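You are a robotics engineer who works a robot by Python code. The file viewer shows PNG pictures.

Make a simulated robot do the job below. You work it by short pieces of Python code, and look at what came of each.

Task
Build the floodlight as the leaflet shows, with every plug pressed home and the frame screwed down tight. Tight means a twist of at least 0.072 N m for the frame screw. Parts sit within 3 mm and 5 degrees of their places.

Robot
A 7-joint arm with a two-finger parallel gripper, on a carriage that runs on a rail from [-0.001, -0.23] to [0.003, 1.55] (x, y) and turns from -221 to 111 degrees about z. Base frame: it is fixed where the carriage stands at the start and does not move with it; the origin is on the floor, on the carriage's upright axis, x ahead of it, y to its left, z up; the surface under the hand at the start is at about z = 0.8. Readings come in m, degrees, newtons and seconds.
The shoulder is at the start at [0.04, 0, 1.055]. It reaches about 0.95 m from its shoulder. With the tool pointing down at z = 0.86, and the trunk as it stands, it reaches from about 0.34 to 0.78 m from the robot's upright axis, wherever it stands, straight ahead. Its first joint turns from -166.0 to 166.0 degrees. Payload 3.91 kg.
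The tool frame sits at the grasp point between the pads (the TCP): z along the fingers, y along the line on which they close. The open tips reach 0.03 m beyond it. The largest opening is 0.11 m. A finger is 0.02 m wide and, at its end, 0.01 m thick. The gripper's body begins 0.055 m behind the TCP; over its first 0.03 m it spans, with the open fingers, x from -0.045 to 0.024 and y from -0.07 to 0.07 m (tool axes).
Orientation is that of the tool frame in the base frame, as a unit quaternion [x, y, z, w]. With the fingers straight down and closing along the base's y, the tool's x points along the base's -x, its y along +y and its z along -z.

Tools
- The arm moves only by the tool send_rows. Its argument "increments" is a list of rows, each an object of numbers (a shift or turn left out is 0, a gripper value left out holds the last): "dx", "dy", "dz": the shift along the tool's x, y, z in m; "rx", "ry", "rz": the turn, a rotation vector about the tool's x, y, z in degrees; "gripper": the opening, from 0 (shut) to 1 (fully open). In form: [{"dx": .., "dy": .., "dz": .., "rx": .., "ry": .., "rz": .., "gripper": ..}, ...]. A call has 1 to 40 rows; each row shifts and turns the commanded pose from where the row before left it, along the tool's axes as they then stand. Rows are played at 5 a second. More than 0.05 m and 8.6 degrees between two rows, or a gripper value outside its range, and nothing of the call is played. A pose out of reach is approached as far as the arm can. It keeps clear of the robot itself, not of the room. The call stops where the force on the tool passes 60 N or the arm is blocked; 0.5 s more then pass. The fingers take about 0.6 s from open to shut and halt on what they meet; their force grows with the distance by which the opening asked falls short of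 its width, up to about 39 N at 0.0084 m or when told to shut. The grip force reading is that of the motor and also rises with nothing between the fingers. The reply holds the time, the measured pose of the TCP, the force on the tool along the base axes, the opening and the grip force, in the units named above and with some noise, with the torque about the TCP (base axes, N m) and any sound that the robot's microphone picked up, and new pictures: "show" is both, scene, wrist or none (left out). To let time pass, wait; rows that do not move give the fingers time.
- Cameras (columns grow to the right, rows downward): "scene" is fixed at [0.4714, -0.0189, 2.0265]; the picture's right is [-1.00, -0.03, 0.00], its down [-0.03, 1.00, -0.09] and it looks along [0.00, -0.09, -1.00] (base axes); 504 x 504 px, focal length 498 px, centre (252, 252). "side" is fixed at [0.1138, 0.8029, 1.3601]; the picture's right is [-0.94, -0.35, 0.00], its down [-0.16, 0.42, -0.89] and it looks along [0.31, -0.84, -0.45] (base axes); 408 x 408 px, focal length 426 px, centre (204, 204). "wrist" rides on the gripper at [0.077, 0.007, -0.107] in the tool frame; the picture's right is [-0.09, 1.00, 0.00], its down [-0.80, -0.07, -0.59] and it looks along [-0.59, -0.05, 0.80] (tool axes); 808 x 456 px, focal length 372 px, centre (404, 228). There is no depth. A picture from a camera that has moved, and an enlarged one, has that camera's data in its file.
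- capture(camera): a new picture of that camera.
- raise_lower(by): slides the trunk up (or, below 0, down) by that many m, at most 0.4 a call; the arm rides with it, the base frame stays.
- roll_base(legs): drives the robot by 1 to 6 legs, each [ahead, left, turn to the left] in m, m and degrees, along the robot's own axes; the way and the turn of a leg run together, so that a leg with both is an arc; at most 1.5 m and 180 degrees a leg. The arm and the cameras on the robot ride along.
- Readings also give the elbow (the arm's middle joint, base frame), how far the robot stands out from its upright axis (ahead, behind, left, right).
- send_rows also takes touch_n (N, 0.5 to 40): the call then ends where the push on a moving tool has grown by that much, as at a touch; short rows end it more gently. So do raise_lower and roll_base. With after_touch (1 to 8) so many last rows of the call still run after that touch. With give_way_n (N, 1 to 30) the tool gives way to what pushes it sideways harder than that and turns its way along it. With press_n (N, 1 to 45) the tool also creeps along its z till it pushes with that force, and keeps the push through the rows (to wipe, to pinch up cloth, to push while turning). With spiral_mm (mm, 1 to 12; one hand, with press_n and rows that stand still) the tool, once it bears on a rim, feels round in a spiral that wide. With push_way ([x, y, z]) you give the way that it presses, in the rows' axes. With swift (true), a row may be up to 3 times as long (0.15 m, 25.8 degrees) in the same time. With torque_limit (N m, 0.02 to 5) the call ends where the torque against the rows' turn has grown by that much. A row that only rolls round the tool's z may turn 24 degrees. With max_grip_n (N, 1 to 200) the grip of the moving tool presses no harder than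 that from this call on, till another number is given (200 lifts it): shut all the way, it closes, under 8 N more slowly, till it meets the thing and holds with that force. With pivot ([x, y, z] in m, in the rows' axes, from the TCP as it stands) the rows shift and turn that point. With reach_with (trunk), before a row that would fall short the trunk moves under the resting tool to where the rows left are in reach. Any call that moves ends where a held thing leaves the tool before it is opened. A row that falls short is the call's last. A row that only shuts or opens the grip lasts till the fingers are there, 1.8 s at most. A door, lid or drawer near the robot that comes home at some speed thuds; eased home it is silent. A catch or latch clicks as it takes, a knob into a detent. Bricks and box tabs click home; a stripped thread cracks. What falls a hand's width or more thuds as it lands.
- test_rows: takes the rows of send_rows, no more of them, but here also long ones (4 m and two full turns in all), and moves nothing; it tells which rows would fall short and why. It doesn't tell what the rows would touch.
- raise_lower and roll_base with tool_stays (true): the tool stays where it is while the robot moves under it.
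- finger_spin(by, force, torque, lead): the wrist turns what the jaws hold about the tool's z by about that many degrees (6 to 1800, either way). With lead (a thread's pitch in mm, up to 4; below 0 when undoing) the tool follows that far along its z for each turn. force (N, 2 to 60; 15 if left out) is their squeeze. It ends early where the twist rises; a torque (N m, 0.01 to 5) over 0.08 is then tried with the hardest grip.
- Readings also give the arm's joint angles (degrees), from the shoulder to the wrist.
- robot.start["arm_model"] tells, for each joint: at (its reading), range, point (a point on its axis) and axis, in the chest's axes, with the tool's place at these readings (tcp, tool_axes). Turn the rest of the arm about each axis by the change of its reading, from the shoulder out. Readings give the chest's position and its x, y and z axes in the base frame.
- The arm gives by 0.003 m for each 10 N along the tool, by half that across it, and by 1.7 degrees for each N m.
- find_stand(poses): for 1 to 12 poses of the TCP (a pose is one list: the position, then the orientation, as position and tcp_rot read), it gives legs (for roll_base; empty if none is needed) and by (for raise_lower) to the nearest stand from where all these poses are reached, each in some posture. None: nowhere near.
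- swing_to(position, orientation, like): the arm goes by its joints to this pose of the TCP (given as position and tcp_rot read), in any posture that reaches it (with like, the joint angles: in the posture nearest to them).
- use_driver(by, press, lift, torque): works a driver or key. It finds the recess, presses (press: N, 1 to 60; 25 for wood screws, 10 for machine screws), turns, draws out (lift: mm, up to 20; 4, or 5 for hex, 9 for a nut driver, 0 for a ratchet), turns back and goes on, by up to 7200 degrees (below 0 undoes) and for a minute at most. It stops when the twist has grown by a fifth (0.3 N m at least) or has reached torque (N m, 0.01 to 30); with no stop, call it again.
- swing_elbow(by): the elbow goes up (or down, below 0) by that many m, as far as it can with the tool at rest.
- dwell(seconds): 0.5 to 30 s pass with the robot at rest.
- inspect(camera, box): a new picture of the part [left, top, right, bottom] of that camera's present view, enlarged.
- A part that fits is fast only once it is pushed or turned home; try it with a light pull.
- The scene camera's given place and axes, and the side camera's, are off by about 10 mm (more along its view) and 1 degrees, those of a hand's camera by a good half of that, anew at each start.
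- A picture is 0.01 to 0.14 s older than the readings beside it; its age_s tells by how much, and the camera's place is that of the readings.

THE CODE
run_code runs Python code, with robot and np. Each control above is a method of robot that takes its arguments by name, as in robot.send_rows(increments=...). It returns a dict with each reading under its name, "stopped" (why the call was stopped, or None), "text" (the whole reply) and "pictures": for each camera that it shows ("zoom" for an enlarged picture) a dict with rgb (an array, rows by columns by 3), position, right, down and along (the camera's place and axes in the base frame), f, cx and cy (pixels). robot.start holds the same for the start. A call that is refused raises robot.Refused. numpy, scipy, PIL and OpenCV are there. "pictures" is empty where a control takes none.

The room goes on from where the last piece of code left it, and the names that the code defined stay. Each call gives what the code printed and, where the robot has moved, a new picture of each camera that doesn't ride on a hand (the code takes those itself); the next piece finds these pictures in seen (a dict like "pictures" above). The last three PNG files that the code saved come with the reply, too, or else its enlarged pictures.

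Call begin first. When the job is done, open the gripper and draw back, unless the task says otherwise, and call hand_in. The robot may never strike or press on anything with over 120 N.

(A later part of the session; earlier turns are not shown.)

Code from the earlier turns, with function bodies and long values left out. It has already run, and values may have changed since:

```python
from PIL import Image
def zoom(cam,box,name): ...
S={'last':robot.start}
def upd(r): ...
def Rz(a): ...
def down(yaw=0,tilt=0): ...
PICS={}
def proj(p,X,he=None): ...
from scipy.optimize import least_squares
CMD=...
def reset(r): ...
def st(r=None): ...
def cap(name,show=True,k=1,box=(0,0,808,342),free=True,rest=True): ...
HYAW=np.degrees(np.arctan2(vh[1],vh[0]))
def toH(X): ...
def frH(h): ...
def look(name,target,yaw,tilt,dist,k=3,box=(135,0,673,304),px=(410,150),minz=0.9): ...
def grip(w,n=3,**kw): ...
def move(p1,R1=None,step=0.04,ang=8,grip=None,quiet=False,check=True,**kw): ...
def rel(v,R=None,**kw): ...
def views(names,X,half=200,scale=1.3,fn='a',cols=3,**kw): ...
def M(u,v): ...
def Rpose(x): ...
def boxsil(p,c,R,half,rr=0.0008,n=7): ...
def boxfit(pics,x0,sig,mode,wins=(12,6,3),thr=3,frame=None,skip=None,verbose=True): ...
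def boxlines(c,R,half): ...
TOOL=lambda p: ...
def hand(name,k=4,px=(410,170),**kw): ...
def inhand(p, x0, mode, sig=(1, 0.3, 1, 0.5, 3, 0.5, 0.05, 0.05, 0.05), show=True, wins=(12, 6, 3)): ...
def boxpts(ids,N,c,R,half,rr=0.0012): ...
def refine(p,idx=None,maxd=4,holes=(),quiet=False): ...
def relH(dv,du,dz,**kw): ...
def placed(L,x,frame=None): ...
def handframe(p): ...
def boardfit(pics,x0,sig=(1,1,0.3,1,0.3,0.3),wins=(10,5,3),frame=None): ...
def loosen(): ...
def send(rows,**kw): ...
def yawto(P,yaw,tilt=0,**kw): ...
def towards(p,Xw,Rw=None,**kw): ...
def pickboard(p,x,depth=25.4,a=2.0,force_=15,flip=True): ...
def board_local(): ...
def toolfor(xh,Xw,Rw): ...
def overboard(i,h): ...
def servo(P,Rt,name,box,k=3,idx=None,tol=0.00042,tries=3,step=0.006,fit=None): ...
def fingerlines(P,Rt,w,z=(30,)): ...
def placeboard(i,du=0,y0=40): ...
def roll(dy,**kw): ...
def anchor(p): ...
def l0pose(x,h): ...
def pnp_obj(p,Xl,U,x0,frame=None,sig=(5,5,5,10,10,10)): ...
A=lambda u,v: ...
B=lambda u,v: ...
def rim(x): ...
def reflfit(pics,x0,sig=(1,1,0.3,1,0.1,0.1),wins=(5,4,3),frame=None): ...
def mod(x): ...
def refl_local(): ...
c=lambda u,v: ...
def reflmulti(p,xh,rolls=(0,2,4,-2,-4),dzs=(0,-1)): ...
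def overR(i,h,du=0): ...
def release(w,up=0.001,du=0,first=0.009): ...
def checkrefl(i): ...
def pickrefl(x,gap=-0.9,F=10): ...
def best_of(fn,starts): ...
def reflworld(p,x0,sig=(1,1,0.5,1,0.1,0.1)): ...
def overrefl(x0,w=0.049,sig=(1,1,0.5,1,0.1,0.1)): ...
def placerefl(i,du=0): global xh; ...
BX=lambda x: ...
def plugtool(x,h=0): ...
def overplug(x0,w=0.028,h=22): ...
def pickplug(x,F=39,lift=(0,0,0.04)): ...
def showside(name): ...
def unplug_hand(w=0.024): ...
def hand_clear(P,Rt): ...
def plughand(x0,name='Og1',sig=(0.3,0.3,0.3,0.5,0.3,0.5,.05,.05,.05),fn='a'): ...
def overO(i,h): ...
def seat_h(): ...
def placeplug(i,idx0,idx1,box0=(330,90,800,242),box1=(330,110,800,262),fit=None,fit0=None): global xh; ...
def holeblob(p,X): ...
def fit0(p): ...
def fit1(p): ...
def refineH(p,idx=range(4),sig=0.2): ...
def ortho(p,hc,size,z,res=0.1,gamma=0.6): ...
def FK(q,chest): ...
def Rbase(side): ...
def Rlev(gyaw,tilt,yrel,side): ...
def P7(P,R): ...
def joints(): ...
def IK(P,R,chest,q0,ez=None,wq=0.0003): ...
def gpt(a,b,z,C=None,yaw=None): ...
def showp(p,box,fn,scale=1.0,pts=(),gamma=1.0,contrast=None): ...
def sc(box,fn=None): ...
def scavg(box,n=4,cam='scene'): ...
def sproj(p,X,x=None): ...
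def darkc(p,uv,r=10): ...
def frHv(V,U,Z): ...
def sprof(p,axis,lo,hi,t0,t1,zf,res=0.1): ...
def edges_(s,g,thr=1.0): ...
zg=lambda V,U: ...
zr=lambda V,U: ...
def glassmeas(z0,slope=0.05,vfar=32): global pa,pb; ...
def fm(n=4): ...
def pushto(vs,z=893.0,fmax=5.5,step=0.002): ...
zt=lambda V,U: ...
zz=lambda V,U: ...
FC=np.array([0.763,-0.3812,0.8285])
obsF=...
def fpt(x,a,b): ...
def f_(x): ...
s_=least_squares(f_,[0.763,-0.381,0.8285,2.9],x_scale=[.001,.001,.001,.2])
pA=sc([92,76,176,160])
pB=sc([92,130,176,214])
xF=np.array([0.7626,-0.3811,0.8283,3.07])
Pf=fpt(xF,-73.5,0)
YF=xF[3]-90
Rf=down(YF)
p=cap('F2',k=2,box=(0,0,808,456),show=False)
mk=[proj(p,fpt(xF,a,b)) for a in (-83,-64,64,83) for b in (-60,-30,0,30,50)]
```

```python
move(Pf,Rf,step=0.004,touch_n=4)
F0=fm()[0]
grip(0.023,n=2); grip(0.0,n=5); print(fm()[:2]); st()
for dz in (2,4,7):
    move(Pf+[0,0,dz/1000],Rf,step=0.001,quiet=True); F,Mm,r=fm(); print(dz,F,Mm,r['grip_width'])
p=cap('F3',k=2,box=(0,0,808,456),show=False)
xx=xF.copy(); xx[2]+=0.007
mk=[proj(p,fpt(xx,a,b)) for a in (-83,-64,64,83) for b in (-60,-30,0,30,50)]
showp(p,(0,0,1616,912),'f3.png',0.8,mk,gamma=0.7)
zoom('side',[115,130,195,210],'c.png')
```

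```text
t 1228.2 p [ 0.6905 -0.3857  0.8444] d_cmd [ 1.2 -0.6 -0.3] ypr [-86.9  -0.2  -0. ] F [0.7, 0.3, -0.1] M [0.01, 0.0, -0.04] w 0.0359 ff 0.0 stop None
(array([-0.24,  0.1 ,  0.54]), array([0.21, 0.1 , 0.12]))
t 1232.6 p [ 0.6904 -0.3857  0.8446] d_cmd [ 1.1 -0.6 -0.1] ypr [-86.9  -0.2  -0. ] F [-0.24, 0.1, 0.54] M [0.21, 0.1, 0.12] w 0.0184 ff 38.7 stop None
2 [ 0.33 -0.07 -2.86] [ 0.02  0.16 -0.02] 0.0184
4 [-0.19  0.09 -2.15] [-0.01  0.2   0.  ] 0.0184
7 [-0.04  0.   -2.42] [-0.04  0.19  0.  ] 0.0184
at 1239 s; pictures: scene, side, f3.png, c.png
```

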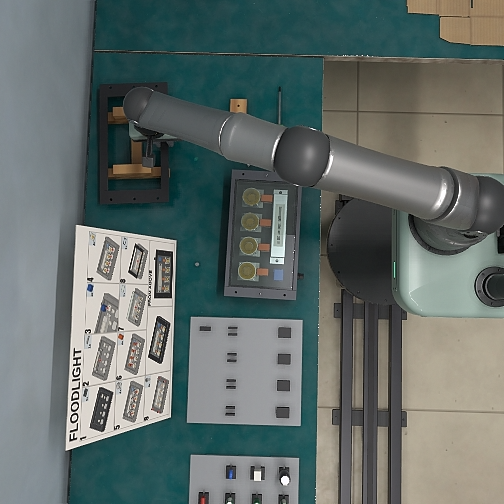

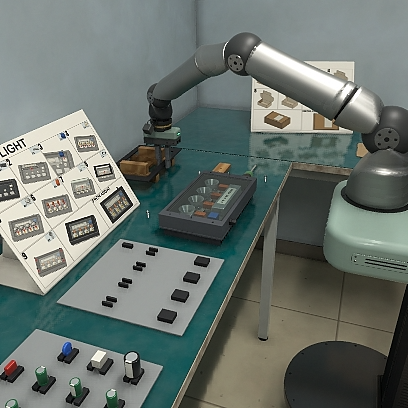

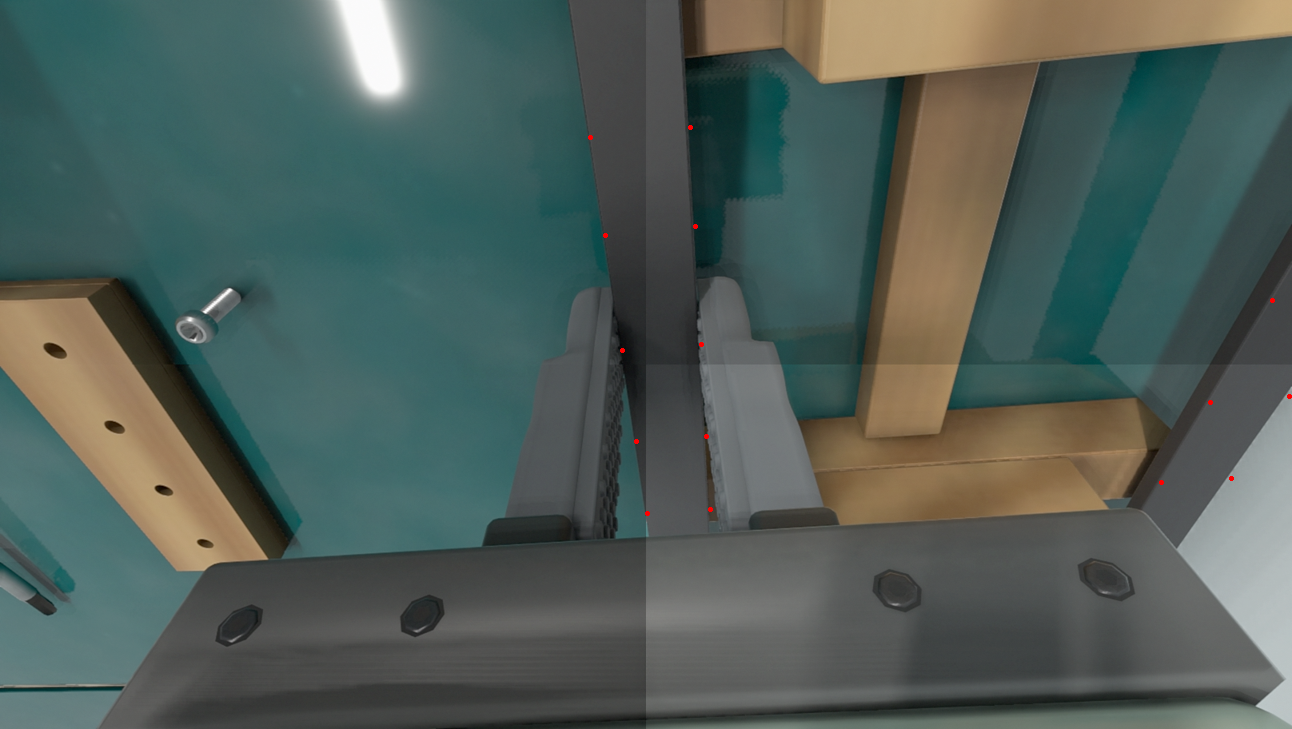

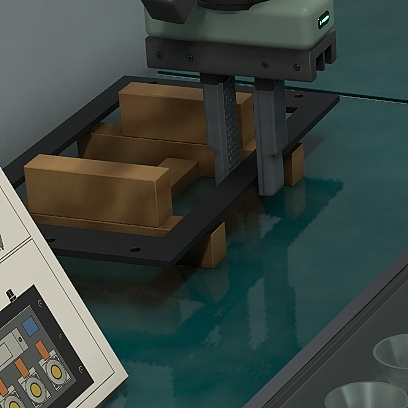

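```python
move(Pf+[0,0,0.04],Rf,step=0.004); print(fm()[:2])
move(Pf+[0,0,0.08],Rf,step=0.008)
YH=HYAW-90; Rh=down(YH); S['yaw']=YH
Pfh=frH([6-73.5,0,925])
move(Pfh,Rh,step=0.012); r=joints(); print(fm()[:2])
p=cap('F4',k=2,box=(0,0,808,456),show=False)
xx=np.r_[frH([6,0,925-16.4]),HYAW]
mk=[proj(p,fpt(xx,a,b)) for a in (-83,-64,64,83) for b in (-60,-30,0,30,50)]
showp(p,(0,0,1616,912),'f4.png',0.8,mk,gamma=0.7)
zoom('side',[140,130,290,280],'c.png')
```

```text
t 1240.4 p [ 0.6904 -0.3856  0.8714] d_cmd [0. 0. 0.] ypr [-86.9   0.    0. ] F [-0.4, 0.5, 0.1] M [0.01, 0.03, -0.02] w 0.0002 ff 30.5 stop stopped in row 7: the held thing left the tool; the commanded pose is now the measured one
    ['stopped in row 7: the held thing left the tool; the commanded pose is now the measured one']
Traceback (most recent call last):
  File "code159", line 1, in <module>
    move(Pf+[0,0,0.04],Rf,step=0.004); print(fm()[:2])
    ~~~~^^^^^^^^^^^^^^^^^^^^^^^^^^^^^
  File "code29", line 22, in move
    if (r['stopped'] and not kw) or r.get('short'): raise Exception('move stopped: '+str(r['stopped']))
                                                    ^^^^^^^^^^^^^^^^^^^^^^^^^^^^^^^^^^^^^^^^^^^^^^^^^^^
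Exception: move stopped: stopped in row 7: the held thing left the tool; the commanded pose is now the measured one
at 1240 s; pictures: scene, side
```

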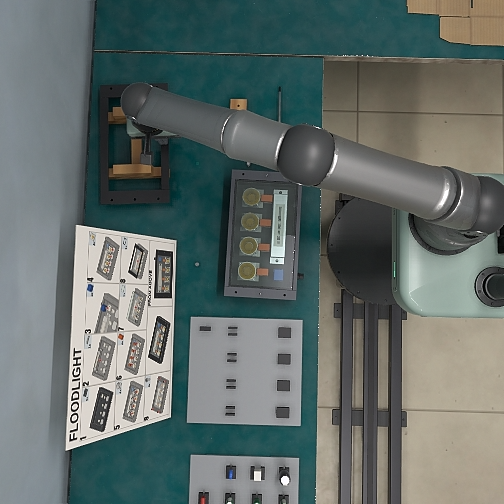

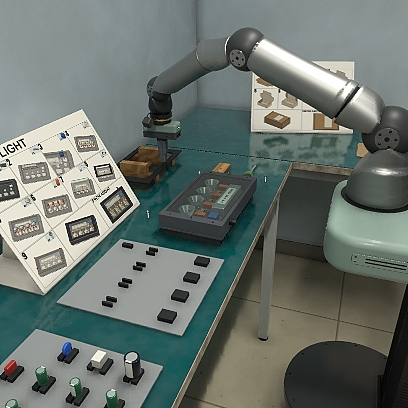

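```python
print(S['r']['text'] if 'r' in S else list(S.keys()))
p=cap('F5',k=2,box=(0,0,808,456),show=False)
mk=[proj(p,fpt(xF,a,b)) for a in (-83,-64,64,83) for b in (-60,-30,0,30,50)]
showp(p,(0,0,1616,912),'f5.png',0.8,mk,gamma=0.7)
zoom('side',[110,125,195,210],'c.png')
zoom('scene',[92,130,176,214],'b.png')
```

```text
['last', 'kf_at', 'lastz', 'txt', 'edges', 'mz', 'yaw', 'kf_r', 'off', 'RLv']
at 1241 s; pictures: scene, side, f5.png, c.png, b.png
```

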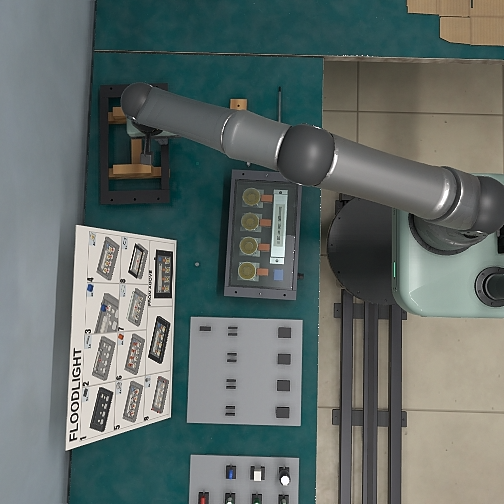

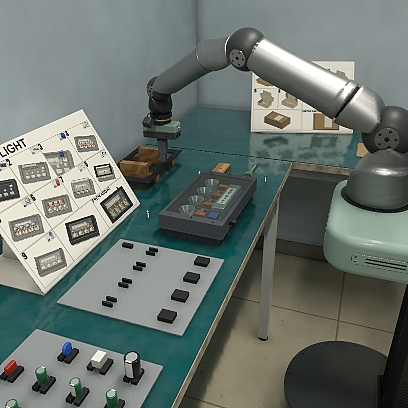

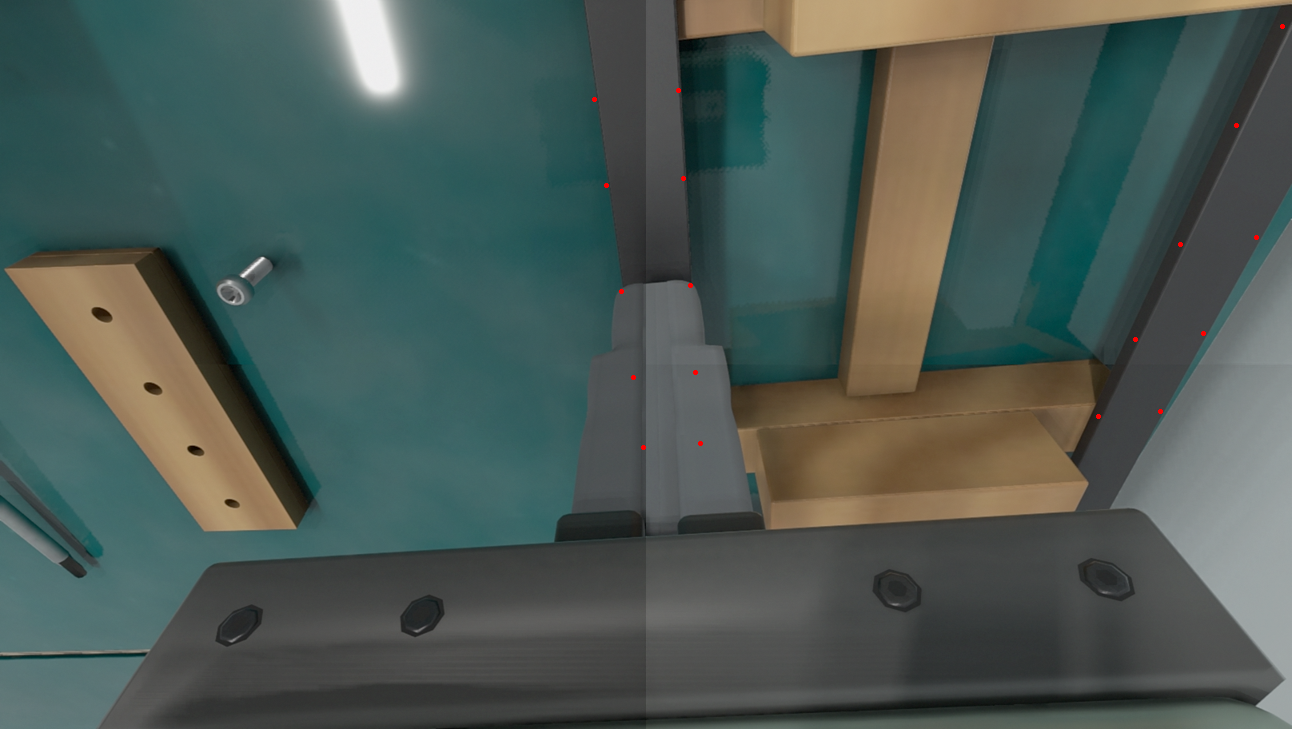

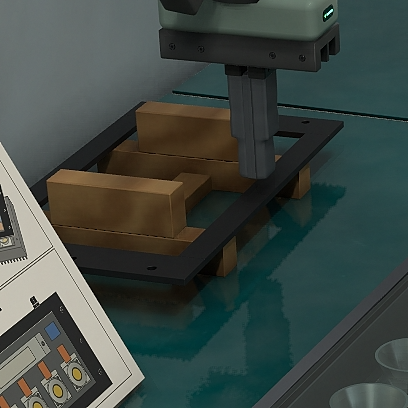

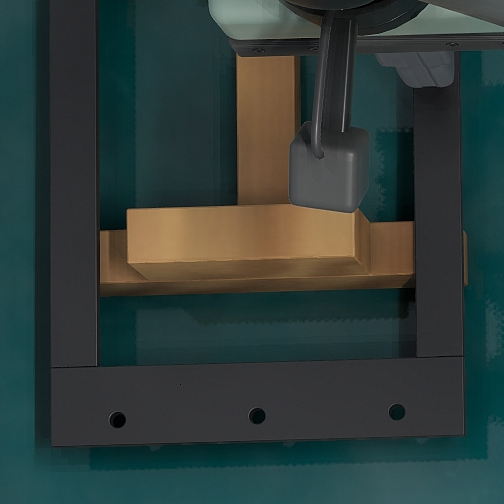

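```python
S['yaw']=YF
move(np.array([0.67,-0.39,1.0]),down(YF),step=0.02,grip=0.6)
yawto(np.array([0.55,-0.42,1.12]),0); r=joints()
xF=np.array([0.7631,-0.3811,0.8283,3.07])
TH=10.0
Rl=Rlev(xF[3],TH,20,1)
Pu=np.array([0.57,-0.42,1.12])
q,pp,e1,e2=IK(Pu,Rl,r['chest position'],np.array([46,33,11,110,110,65,-57.]),1.39)
print(q.round(0),pp[3],e1,e2)
x=P7(Pu,Rl)
r=robot.swing_to(position=x[:3],orientation=x[3:],like=[float(a) for a in q]); print(r['text']); upd(r)
reset(r); st(); r=joints()
```

```text
t 1242.8 p [ 0.6693 -0.3907  1.0003] d_cmd [-0.6 -0.6  0.2] ypr [-86.9   0.    0. ] F [-0.7, 0.0, -0.2] M [-0.02, 0.03, -0.01] w 0.0662 ff 0.0 stop None
t 1245.5 p [ 0.5488 -0.4188  1.1188] d_cmd [-1.  1. -1.] ypr [-0.2  0.2 -0.1] F [0.3, 0.2, 0.1] M [-0.03, 0.04, -0.03] w 0.0662 ff 0.1 stop None
q [18.1, 25.5, -6.9, 80.8, 2.9, 74.0, -24.8] elbow [0.2271, -0.2678, 1.3881] wrist [ 0.549 -0.42   1.325] base [-0.0018, -0.2065, 0.2] chest [-0.0006, -0.2041, 1.0619]
[ 63.  26.  27. 115.  99.  56. -47.] [ 0.1437 -0.3693  1.3901] 0.00037622102842444416 0.0004140858127949009
time: 1248.5
position: [0.5705, -0.4208, 1.1202]
tcp_rot: [0.437, 0.625, 0.552, 0.338]
ft_force: [-0.2, 0.1, 0.7]
moment: [-0.02, -0.02, -0.02]
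grip_width: 0.0662
finger_force: 0.1
joint angles: [61.3, 25.3, 24.6, 114.3, 98.7, 57.0, -46.8]
elbow: [0.1448, -0.3632, 1.3894]
trunk travel left (down, up): [-0.506, 0.084]
robot x, y, heading: [-0.0018, -0.2065, 0.2]
stands out: [0.609, 0.209, 1.964, 0.364]
chest position: [-0.0007, -0.2041, 1.0624]
chest axes: [[1.0, 0.0017, 0.0001], [-0.0017, 1.0, 0.0], [-0.0001, 0.0, 1.0]]
t 1248.5 p [ 0.5705 -0.4208  1.1202] d_cmd [0. 0. 0.] ypr [-67.    3.4  80.6] F [-0.2, 0.1, 0.7] M [-0.02, -0.02, -0.02] w 0.0662 ff 0.1 stop None
q [61.2, 25.3, 24.6, 114.3, 98.7, 57.0, -46.8] elbow [0.1448, -0.3632, 1.3894] wrist [ 0.384 -0.502  1.155] base [-0.0018, -0.2065, 0.2] chest [-0.0006, -0.2041, 1.0624]
at 1249 s; pictures: scene, side
```

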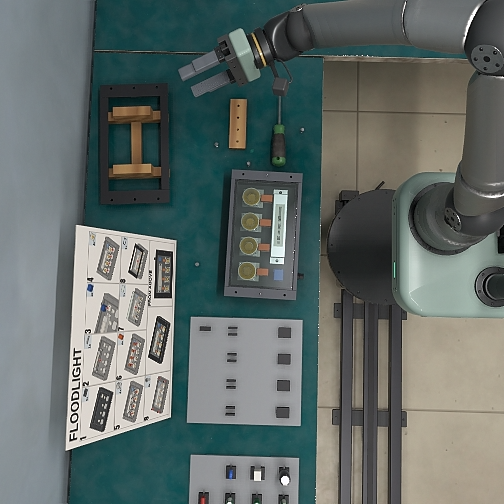

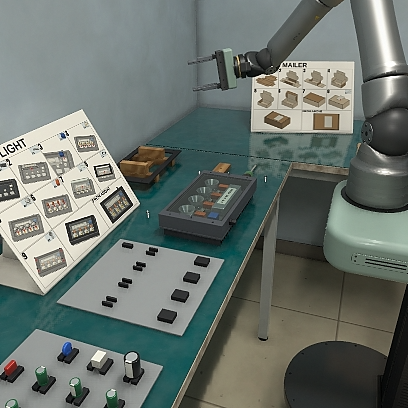

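```python
W=0.066
E=fpt(xF,-83,-30); E[2]=0.8227
Pfp=E-0.0108*Rl[:,2]+W/2*Rl[:,1]
Pfpre=Pfp-0.034*Rl[:,2]
def handpts(P,R,w):
    L=[]
    for x_ in (-45,24):
        for z_ in (-55,-100): L.append(('body',x_,-57,z_))
    for x_ in (-10.5,10.5):
        L+= [('tip',x_,-w*500-10.7,30),('mid',x_,-w*500-13.7,0),('carr',x_,-w*500-15.5,-44)]
    L.append(('wrist',0,-45,-205))
    return [(n,(P+R@np.array([a,b,c])/1000)*1000) for n,a,b,c in L]
for P_ in (Pfpre,Pfp):
    print(P_)
    for n,X in handpts(P_,Rl,W): print('  ',n,X.round(0))
move(Pfpre+[0,0,0.10],Rl,step=0.02); r=joints()
assert r['elbow'][2]>1.17
move(Pfpre+[0,0,0.015],Rl,step=0.01,touch_n=4); r=joints()
p=cap('F6',k=2,box=(0,0,808,456),show=False)
mk=[proj(p,fpt(xF+[0,0,dz,0],-83,b)) for dz in (0,-0.0031) for b in (-60,-30,0,30)]
showp(p,(0,0,1616,912),'f6.png',0.8,mk,gamma=0.7)
zoom('side',[140,115,240,215],'c.png')
zoom('scene',[150,70,270,190],'b.png')
```

```text
[ 0.647  -0.4327  0.8625]
   body [ 605. -496.  813.]
   body [ 564. -514.  820.]
   body [ 578. -433.  817.]
   body [ 537. -450.  824.]
   tip [ 671. -431.  814.]
   mid [ 643. -443.  816.]
   carr [ 603. -460.  821.]
   tip [ 663. -412.  815.]
   mid [ 635. -423.  817.]
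   carr [ 595. -441.  823.]
   wrist [ 453. -513.  852.]
[ 0.6778 -0.4194  0.857 ]
   body [ 635. -483.  807.]
   body [ 595. -500.  814.]
   body [ 609. -419.  811.]
   body [ 568. -437.  819.]
   tip [ 701. -418.  808.]
   mid [ 674. -430.  810.]
   carr [ 634. -447.  816.]
   tip [ 693. -398.  810.]
   mid [ 666. -410.  812.]
   carr [ 625. -427.  817.]
   wrist [ 484. -500.  846.]
t 1251.1 p [ 0.647  -0.4328  0.962 ] d_cmd [ 0.  -0.  -0.3] ypr [-67.4   3.4  80.7] F [-0.2, 0.2, -0.2] M [0.01, 0.01, 0.01] w 0.0662 ff 0.1 stop None
q [53.9, 50.7, 23.2, 101.7, 104.1, 53.3, -63.4] elbow [0.2375, -0.4497, 1.2774] wrist [ 0.459 -0.514  0.997] base [-0.0018, -0.2065, 0.2] chest [-0.0006, -0.2041, 1.0621]
t 1255.1 p [ 0.6459 -0.4327  0.8774] d_cmd [-0.7  0.  -0.1] ypr [-67.4   3.6  80.6] F [0.5, -0.1, -0.2] M [0.0, 0.0, 0.01] w 0.0662 ff 0.1 stop None
q [52.6, 61.2, 21.3, 98.1, 105.3, 55.6, -70.9] elbow [0.2638, -0.4748, 1.2129] wrist [ 0.459 -0.514  0.913] base [-0.0018, -0.2065, 0.2] chest [-0.0006, -0.2041, 1.0621]
at 1256 s; pictures: scene, side, f6.png, c.png, b.png
```

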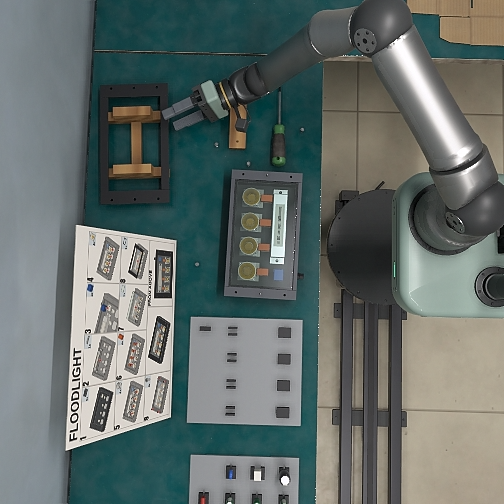

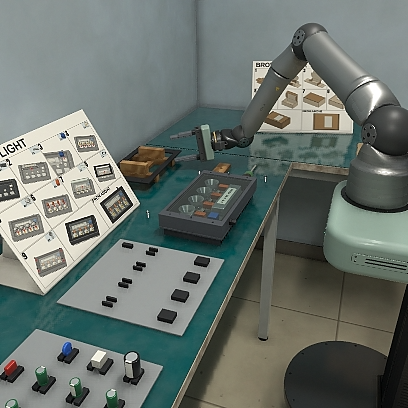

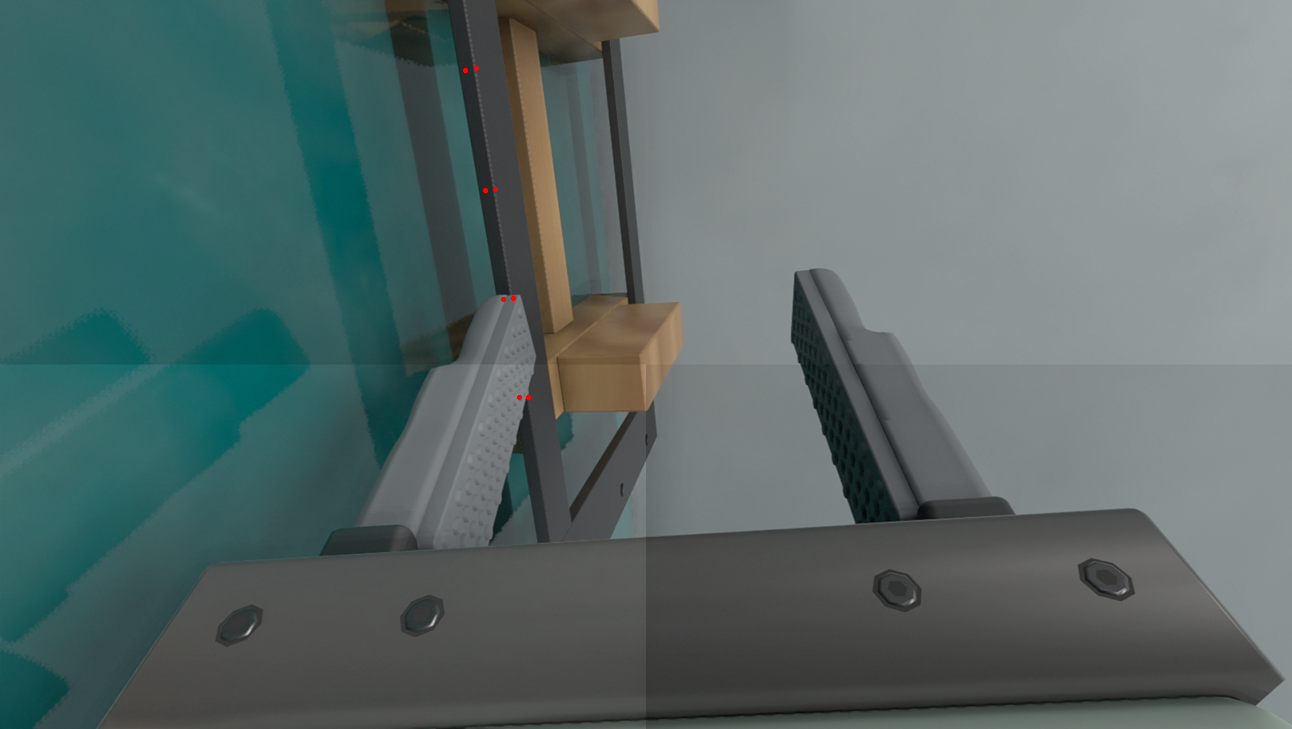

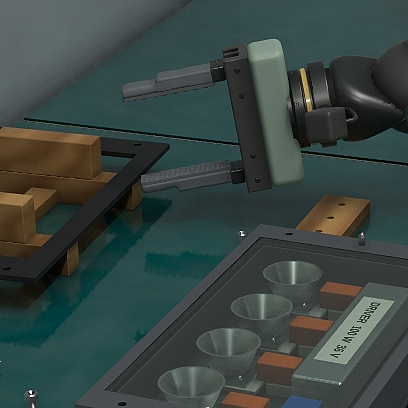

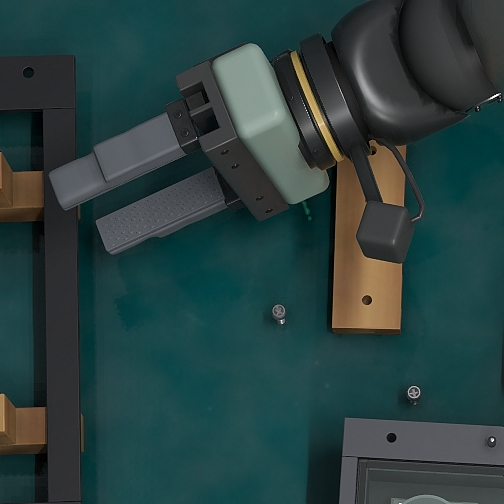

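```python
Pfp=Pfp-[0,0,0.0006]; Pfpre=Pfp-0.034*Rl[:,2]
F0=fm()[0]
move(Pfpre,Rl,step=0.003,touch_n=3); print(fm()[0]-F0)
move(Pfp-0.025*Rl[:,2],Rl,step=0.003,touch_n=3); print(fm()[0]-F0)
p=cap('F7',k=3,box=(135,0,404,304),show=False)
mk=[proj(p,fpt(xF+[0,0,dz,0],-83,b)) for dz in (0,-0.0031) for b in (-60,-30,-15,0,30)]
showp(p,(450,200,1100,850),'f7.png',1.3,mk,gamma=0.7)
```

```text
t 1258.4 p [ 0.6468 -0.4331  0.8624] d_cmd [-0.1 -0.3  0.4] ypr [-67.4   3.6  80.6] F [-0.8, -0.8, 0.1] M [0.02, 0.01, -0.01] w 0.0662 ff 0.2 stop None
[ 0.22  0.18 -0.3 ]
t 1260.5 p [ 0.6551 -0.429   0.8609] d_cmd [-0.   0.2  0.4] ypr [-67.4   3.6  80.6] F [-0.9, -0.1, -0.9] M [0.01, 0.01, 0.01] w 0.0662 ff 0.1 stop None
[ 0.01  0.05 -0.14]
at 1262 s; pictures: scene, side, f7.png
```

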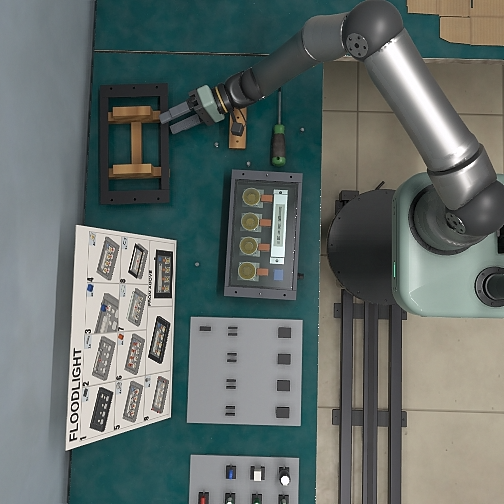

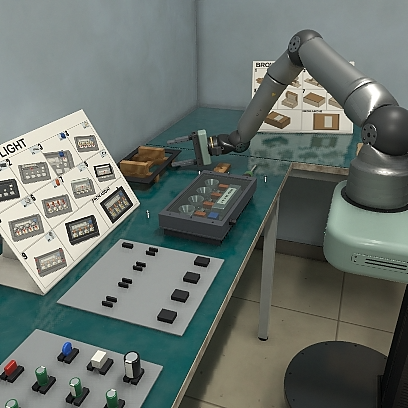

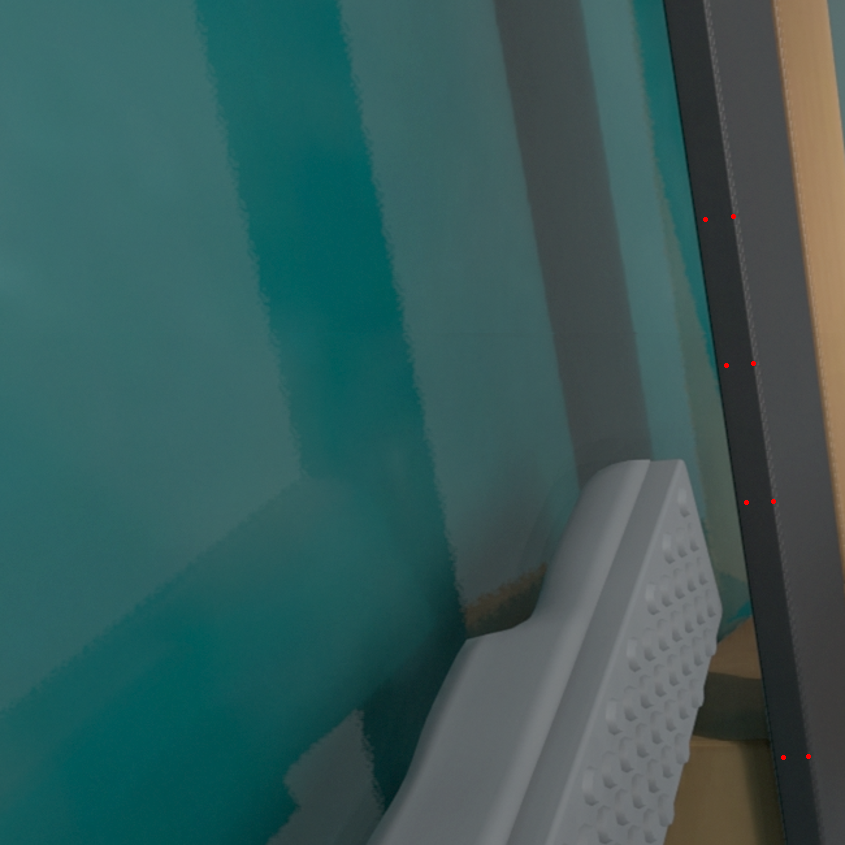

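```python
move(Pfp,Rl,step=0.003,touch_n=2.5); print(fm()[0]-F0)
p=cap('F8',k=3,box=(135,0,404,304),show=False)
showp(p,(450,200,1100,850),'f8.png',1.0,gamma=0.7)
ea=Rz(xF[3])@np.array([1,0,0])
for i,w in enumerate((0.060,0.054,0.048,0.042)):
    move(Pfp-ea*0.0005*(i+1),Rl,grip=w/0.11,quiet=True); F,Mm,r=fm(3); print(w,(F-F0).round(1),Mm,r['grip_width'])
p=cap('F9',k=2,box=(0,0,808,456),show=False)
showp(p,(0,0,1616,912),'f9.png',0.8,gamma=0.7)
zoom('scene',[90,70,230,210],'b.png')
```

```text
t 1264.2 p [ 0.6785 -0.42    0.8573] d_cmd [ 0.7 -0.5  0.8] ypr [-66.9   3.4  80.6] F [0.6, 1.1, 0.1] M [0.01, 0.0, 0.01] w 0.0662 ff 0.0 stop None
[-0.07 -0.09 -0.28]
0.06 [-0.3  0.1 -1.5] [0.03 0.02 0.01] 0.0604
0.054 [-0.   0.1 -1.5] [-0.01  0.03  0.  ] 0.0548
0.048 [ 0.2 -0.2 -1.5] [ 0.    0.04 -0.03] 0.0477
0.042 [-0.7 -0.2 -1.9] [-0.01 -0.01  0.03] 0.0421
at 1271 s; pictures: scene, side, f8.png, f9.png, b.png
```

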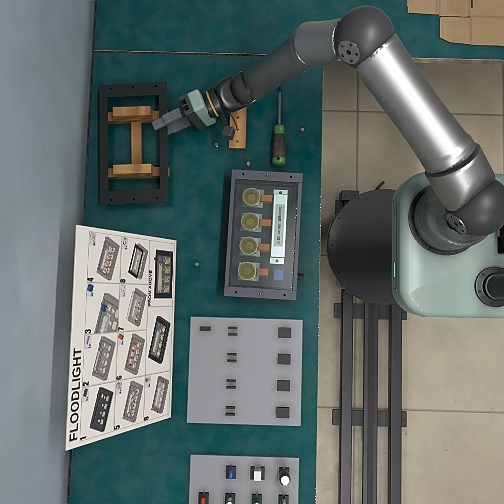

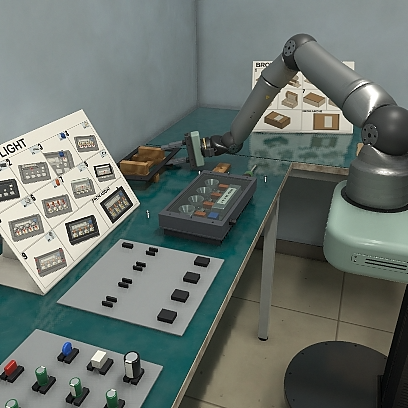

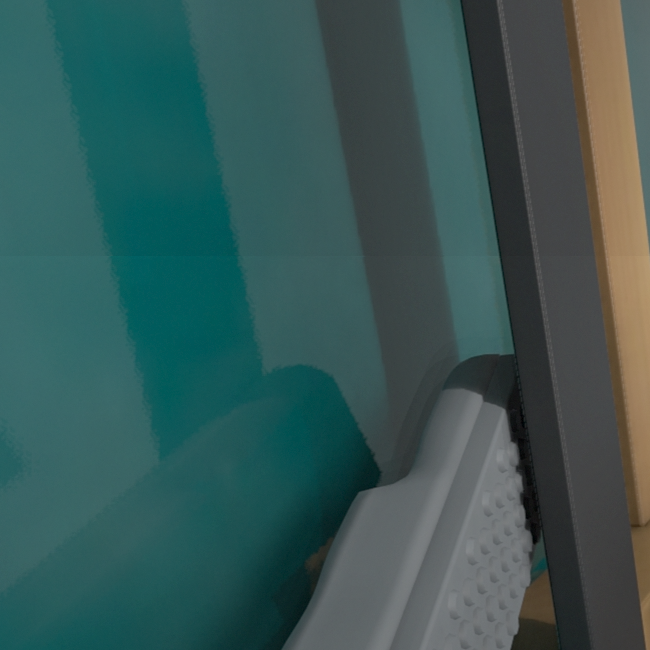

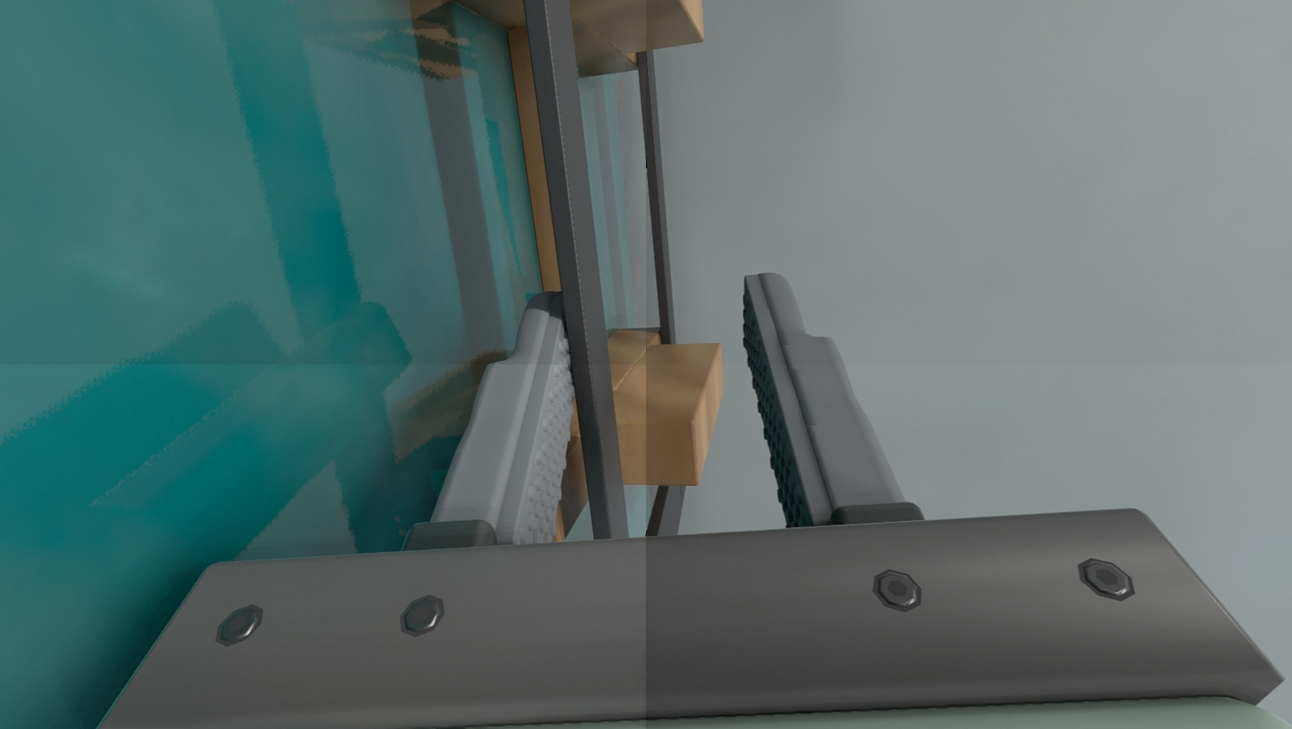

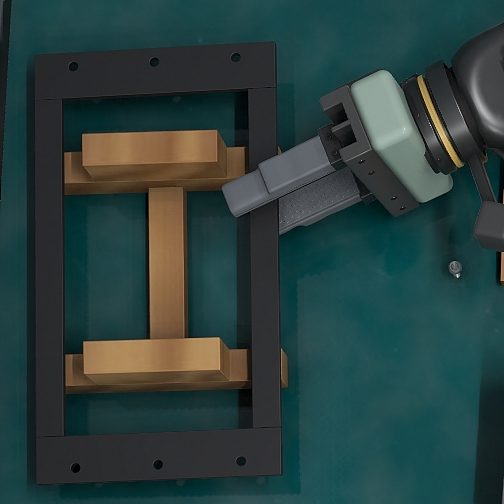

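```python
for i,w in enumerate((0.036,0.030,0.024,0.018,0.013,0.009)):
    move(Pfp-ea*(0.002+0.00025*(i+1)),Rl,grip=w/0.11,quiet=True); F,Mm,r=fm(3); print(w,(F-F0).round(1),Mm,r['grip_width'])
grip(0.0,n=5); F,Mm,r=fm(); print(F,Mm,r['grip_width'],r['finger_force'])
Pg=CMD['p'].copy()
for dz in (2,5,9):
    move(Pg+[0,0,dz/1000],Rl,step=0.001,quiet=True); F,Mm,r=fm(); print(dz,F,Mm,r['grip_width'])
p=cap('F10',k=3,box=(270,0,540,304),show=False)
showp(p,(900,0,1550,912),'f10.png',1.0,gamma=0.7)
zoom('scene',[90,70,230,210],'b.png')
zoom('side',[110,115,220,225],'c.png')
```

```text
0.036 [-0.4 -0.3 -1.4] [0.   0.02 0.  ] 0.0362
0.03 [-0.3  0.2 -1.4] [-0.01 -0.01  0.04] 0.0302
0.024 [-0.1  0.3 -1.4] [-0.03  0.   -0.01] 0.0247
0.018 [-0.4 -0.2 -1.4] [-0.04  0.03  0.01] 0.0184
0.013 [-0.1  0.2 -1.6] [ 0.    0.   -0.05] 0.0127
0.009 [-0.2  0.2 -1.7] [-0.06  0.    0.01] 0.0091
[-0.1   0.22 -0.04] [-0.06 -0.03 -0.01] 0.0046 39.0
2 [-0.14  0.35 -0.35] [-0.08  0.06 -0.05] 0.0046
5 [ 0.37  0.07 -2.32] [-0.1   0.25  0.  ] 0.0046
9 [ 0.04 -0.29 -2.44] [-0.11  0.22 -0.05] 0.0046
at 1288 s; pictures: scene, side, f10.png, b.png, c.png
```

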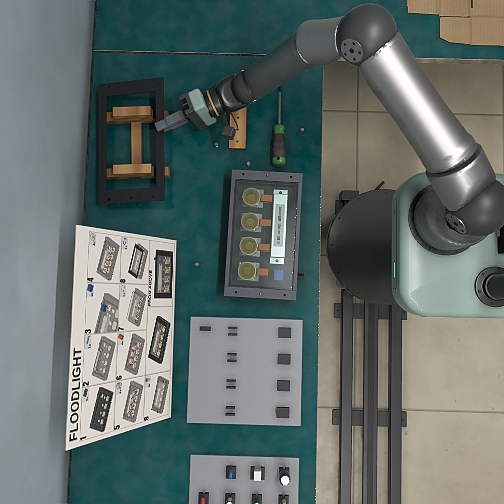

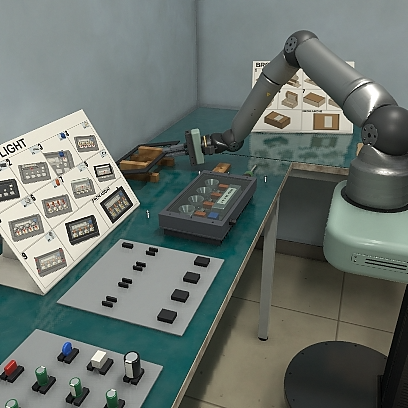

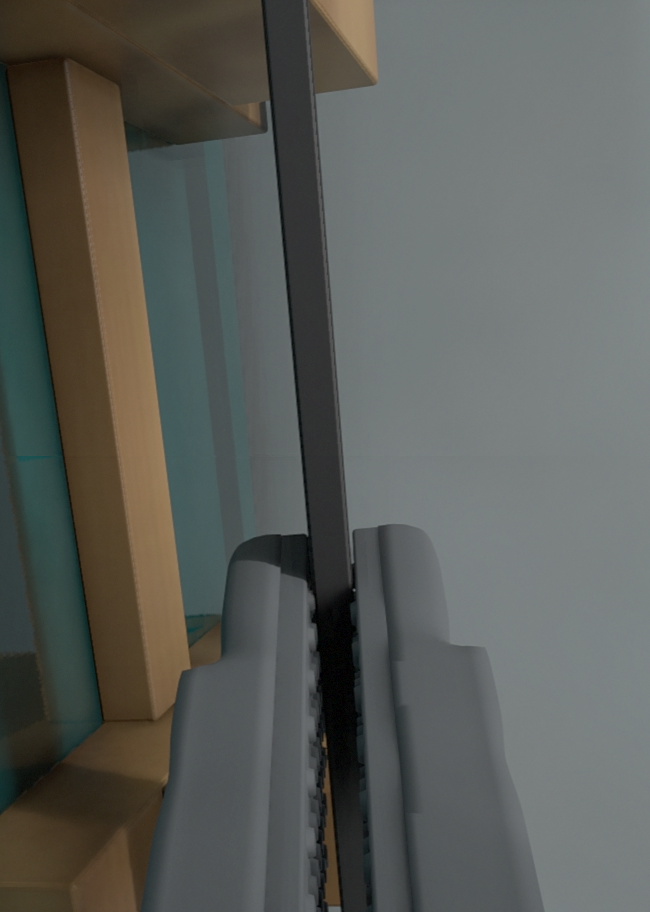

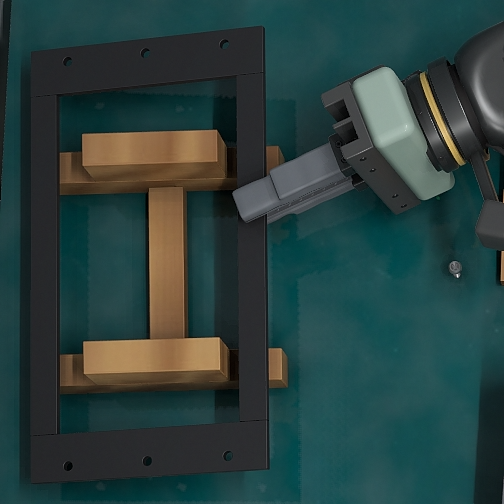

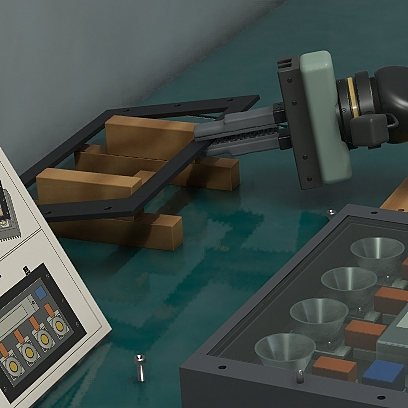

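```python
move(Pg+[-0.002,0,0.05],Rl,step=0.003); F,Mm,r=fm(); print(F,Mm,r['grip_width'])
move(Pg+[-0.01,0,0.10],Rl,step=0.006); r=joints()
Rq=Rlev(HYAW,4,20,1)
move(np.array([0.45,-0.47,0.955]),Rq,step=0.008); r=joints(); F,Mm,r=fm(); print(F,Mm,r['grip_width'])
```

```text
t 1291.3 p [ 0.6723 -0.4194  0.9064] d_cmd [0.  0.2 0. ] ypr [-67.5   3.1  80.6] F [-0.6, -0.9, -2.4] M [-0.1, 0.21, 0.01] w 0.0046 ff 39.1 stop None
[ 0.13 -0.15 -2.66] [-0.12  0.21  0.01] 0.0046
t 1294.3 p [ 0.6655 -0.4195  0.9563] d_cmd [ 1.2  0.1 -0.1] ypr [-67.5   3.1  80.5] F [0.2, 0.0, -2.9] M [-0.09, 0.26, 0.0] w 0.0046 ff 38.3 stop None
q [51.3, 52.1, 23.3, 99.9, 106.1, 52.0, -64.5] elbow [0.2511, -0.4406, 1.2681] wrist [ 0.479 -0.5    0.991] base [-0.0018, -0.2065, 0.2] chest [-0.0005, -0.2041, 1.0621]
t 1300.7 p [ 0.4507 -0.4692  0.9564] d_cmd [0.7 0.8 1.3] ypr [-72.1   1.1  86.1] F [-0.1, 0.7, -1.7] M [-0.09, 0.22, 0.02] w 0.0046 ff 38.9 stop None
q [72.3, 44.3, 17.4, 125.9, 99.5, 72.2, -80.1] elbow [0.1373, -0.477, 1.3066] wrist [ 0.255 -0.534  0.97 ] base [-0.0018, -0.2065, 0.2] chest [-0.0005, -0.2041, 1.0615]
[-0.01  0.18 -2.46] [-0.1   0.24  0.  ] 0.0046
at 1302 s; pictures: scene, side
```

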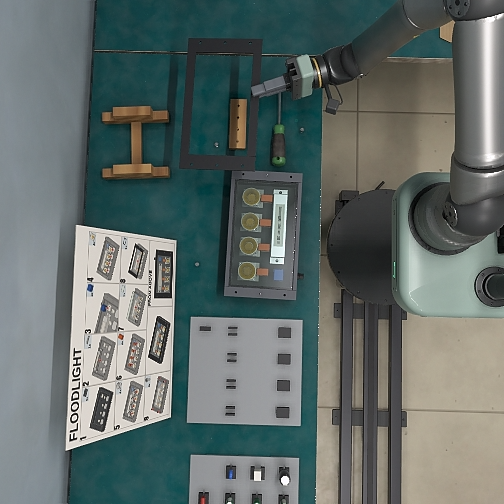

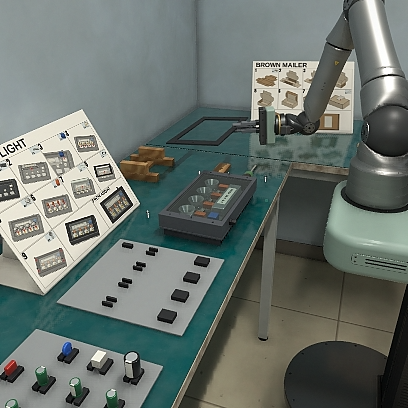

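```python
roll(0.30); st()
Rq=Rlev(HYAW,3.6,20,1)
Pq=frH([-87.2,-33.7,877.0])
move(Pq+[0,0,0.078],Rq,step=0.008); r=joints()
move(Pq+[0,0,0.014],Rq,step=0.004,touch_n=3); r=joints(); F,Mm,r=fm(); print(F,Mm,r['grip_width'])
BA=[226,142,310,226]; BB=[220,232,304,316]
pa=scavg(BA); pb=scavg(BB)
Image.fromarray((np.clip(np.hstack([pa['rgb'],pb['rgb']])/255,0,1)**0.7*255).astype(np.uint8)).save('a.png')
zoom('side',[150,150,270,270],'c.png')
zoom('side',[155,190,223,258],'d.png')
```

```text
None [0.0028, 0.0975, -0.1] [0.4497, -0.1684, 0.9557] [-0.0009, 0.0965, 1.0613]
t 1304.1 p [ 0.4497 -0.1684  0.9557] d_cmd [0. 0. 0.] ypr [-72.2   1.1  86. ] F [0.5, 0.0, -2.5] M [-0.11, 0.23, 0.02] w 0.0046 ff 38.9 stop None
t 1307.0 p [ 0.3499 -0.1918  0.9546] d_cmd [-0.2  1.7 -0.4] ypr [-72.1   1.1  86.7] F [0.4, 0.3, -2.5] M [-0.07, 0.23, 0.04] w 0.0046 ff 39.1 stop None
q [81.3, 42.7, 10.2, 129.4, 86.8, 80.1, -80.2] elbow [0.0868, -0.1786, 1.3133] wrist [ 0.154 -0.256  0.965] base [-0.0019, 0.0955, 0.0] chest [-0.0007, 0.0988, 1.0592]
t 1311.2 p [ 0.3488 -0.1936  0.8905] d_cmd [-1.3 -0.1 -0.5] ypr [-72.1   1.1  86.7] F [0.2, 0.0, -2.8] M [-0.07, 0.23, -0.01] w 0.0046 ff 39.1 stop None
q [80.6, 53.2, 9.0, 125.7, 86.6, 79.5, -87.0] elbow [0.0991, -0.2236, 1.2554] wrist [ 0.154 -0.256  0.901] base [-0.0019, 0.0955, 0.0] chest [-0.0007, 0.0987, 1.0592]
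[ 0.27  0.1  -2.12] [-0.1   0.25 -0.02] 0.0046
at 1312 s; pictures: scene, side, a.png, c.png, d.png
```

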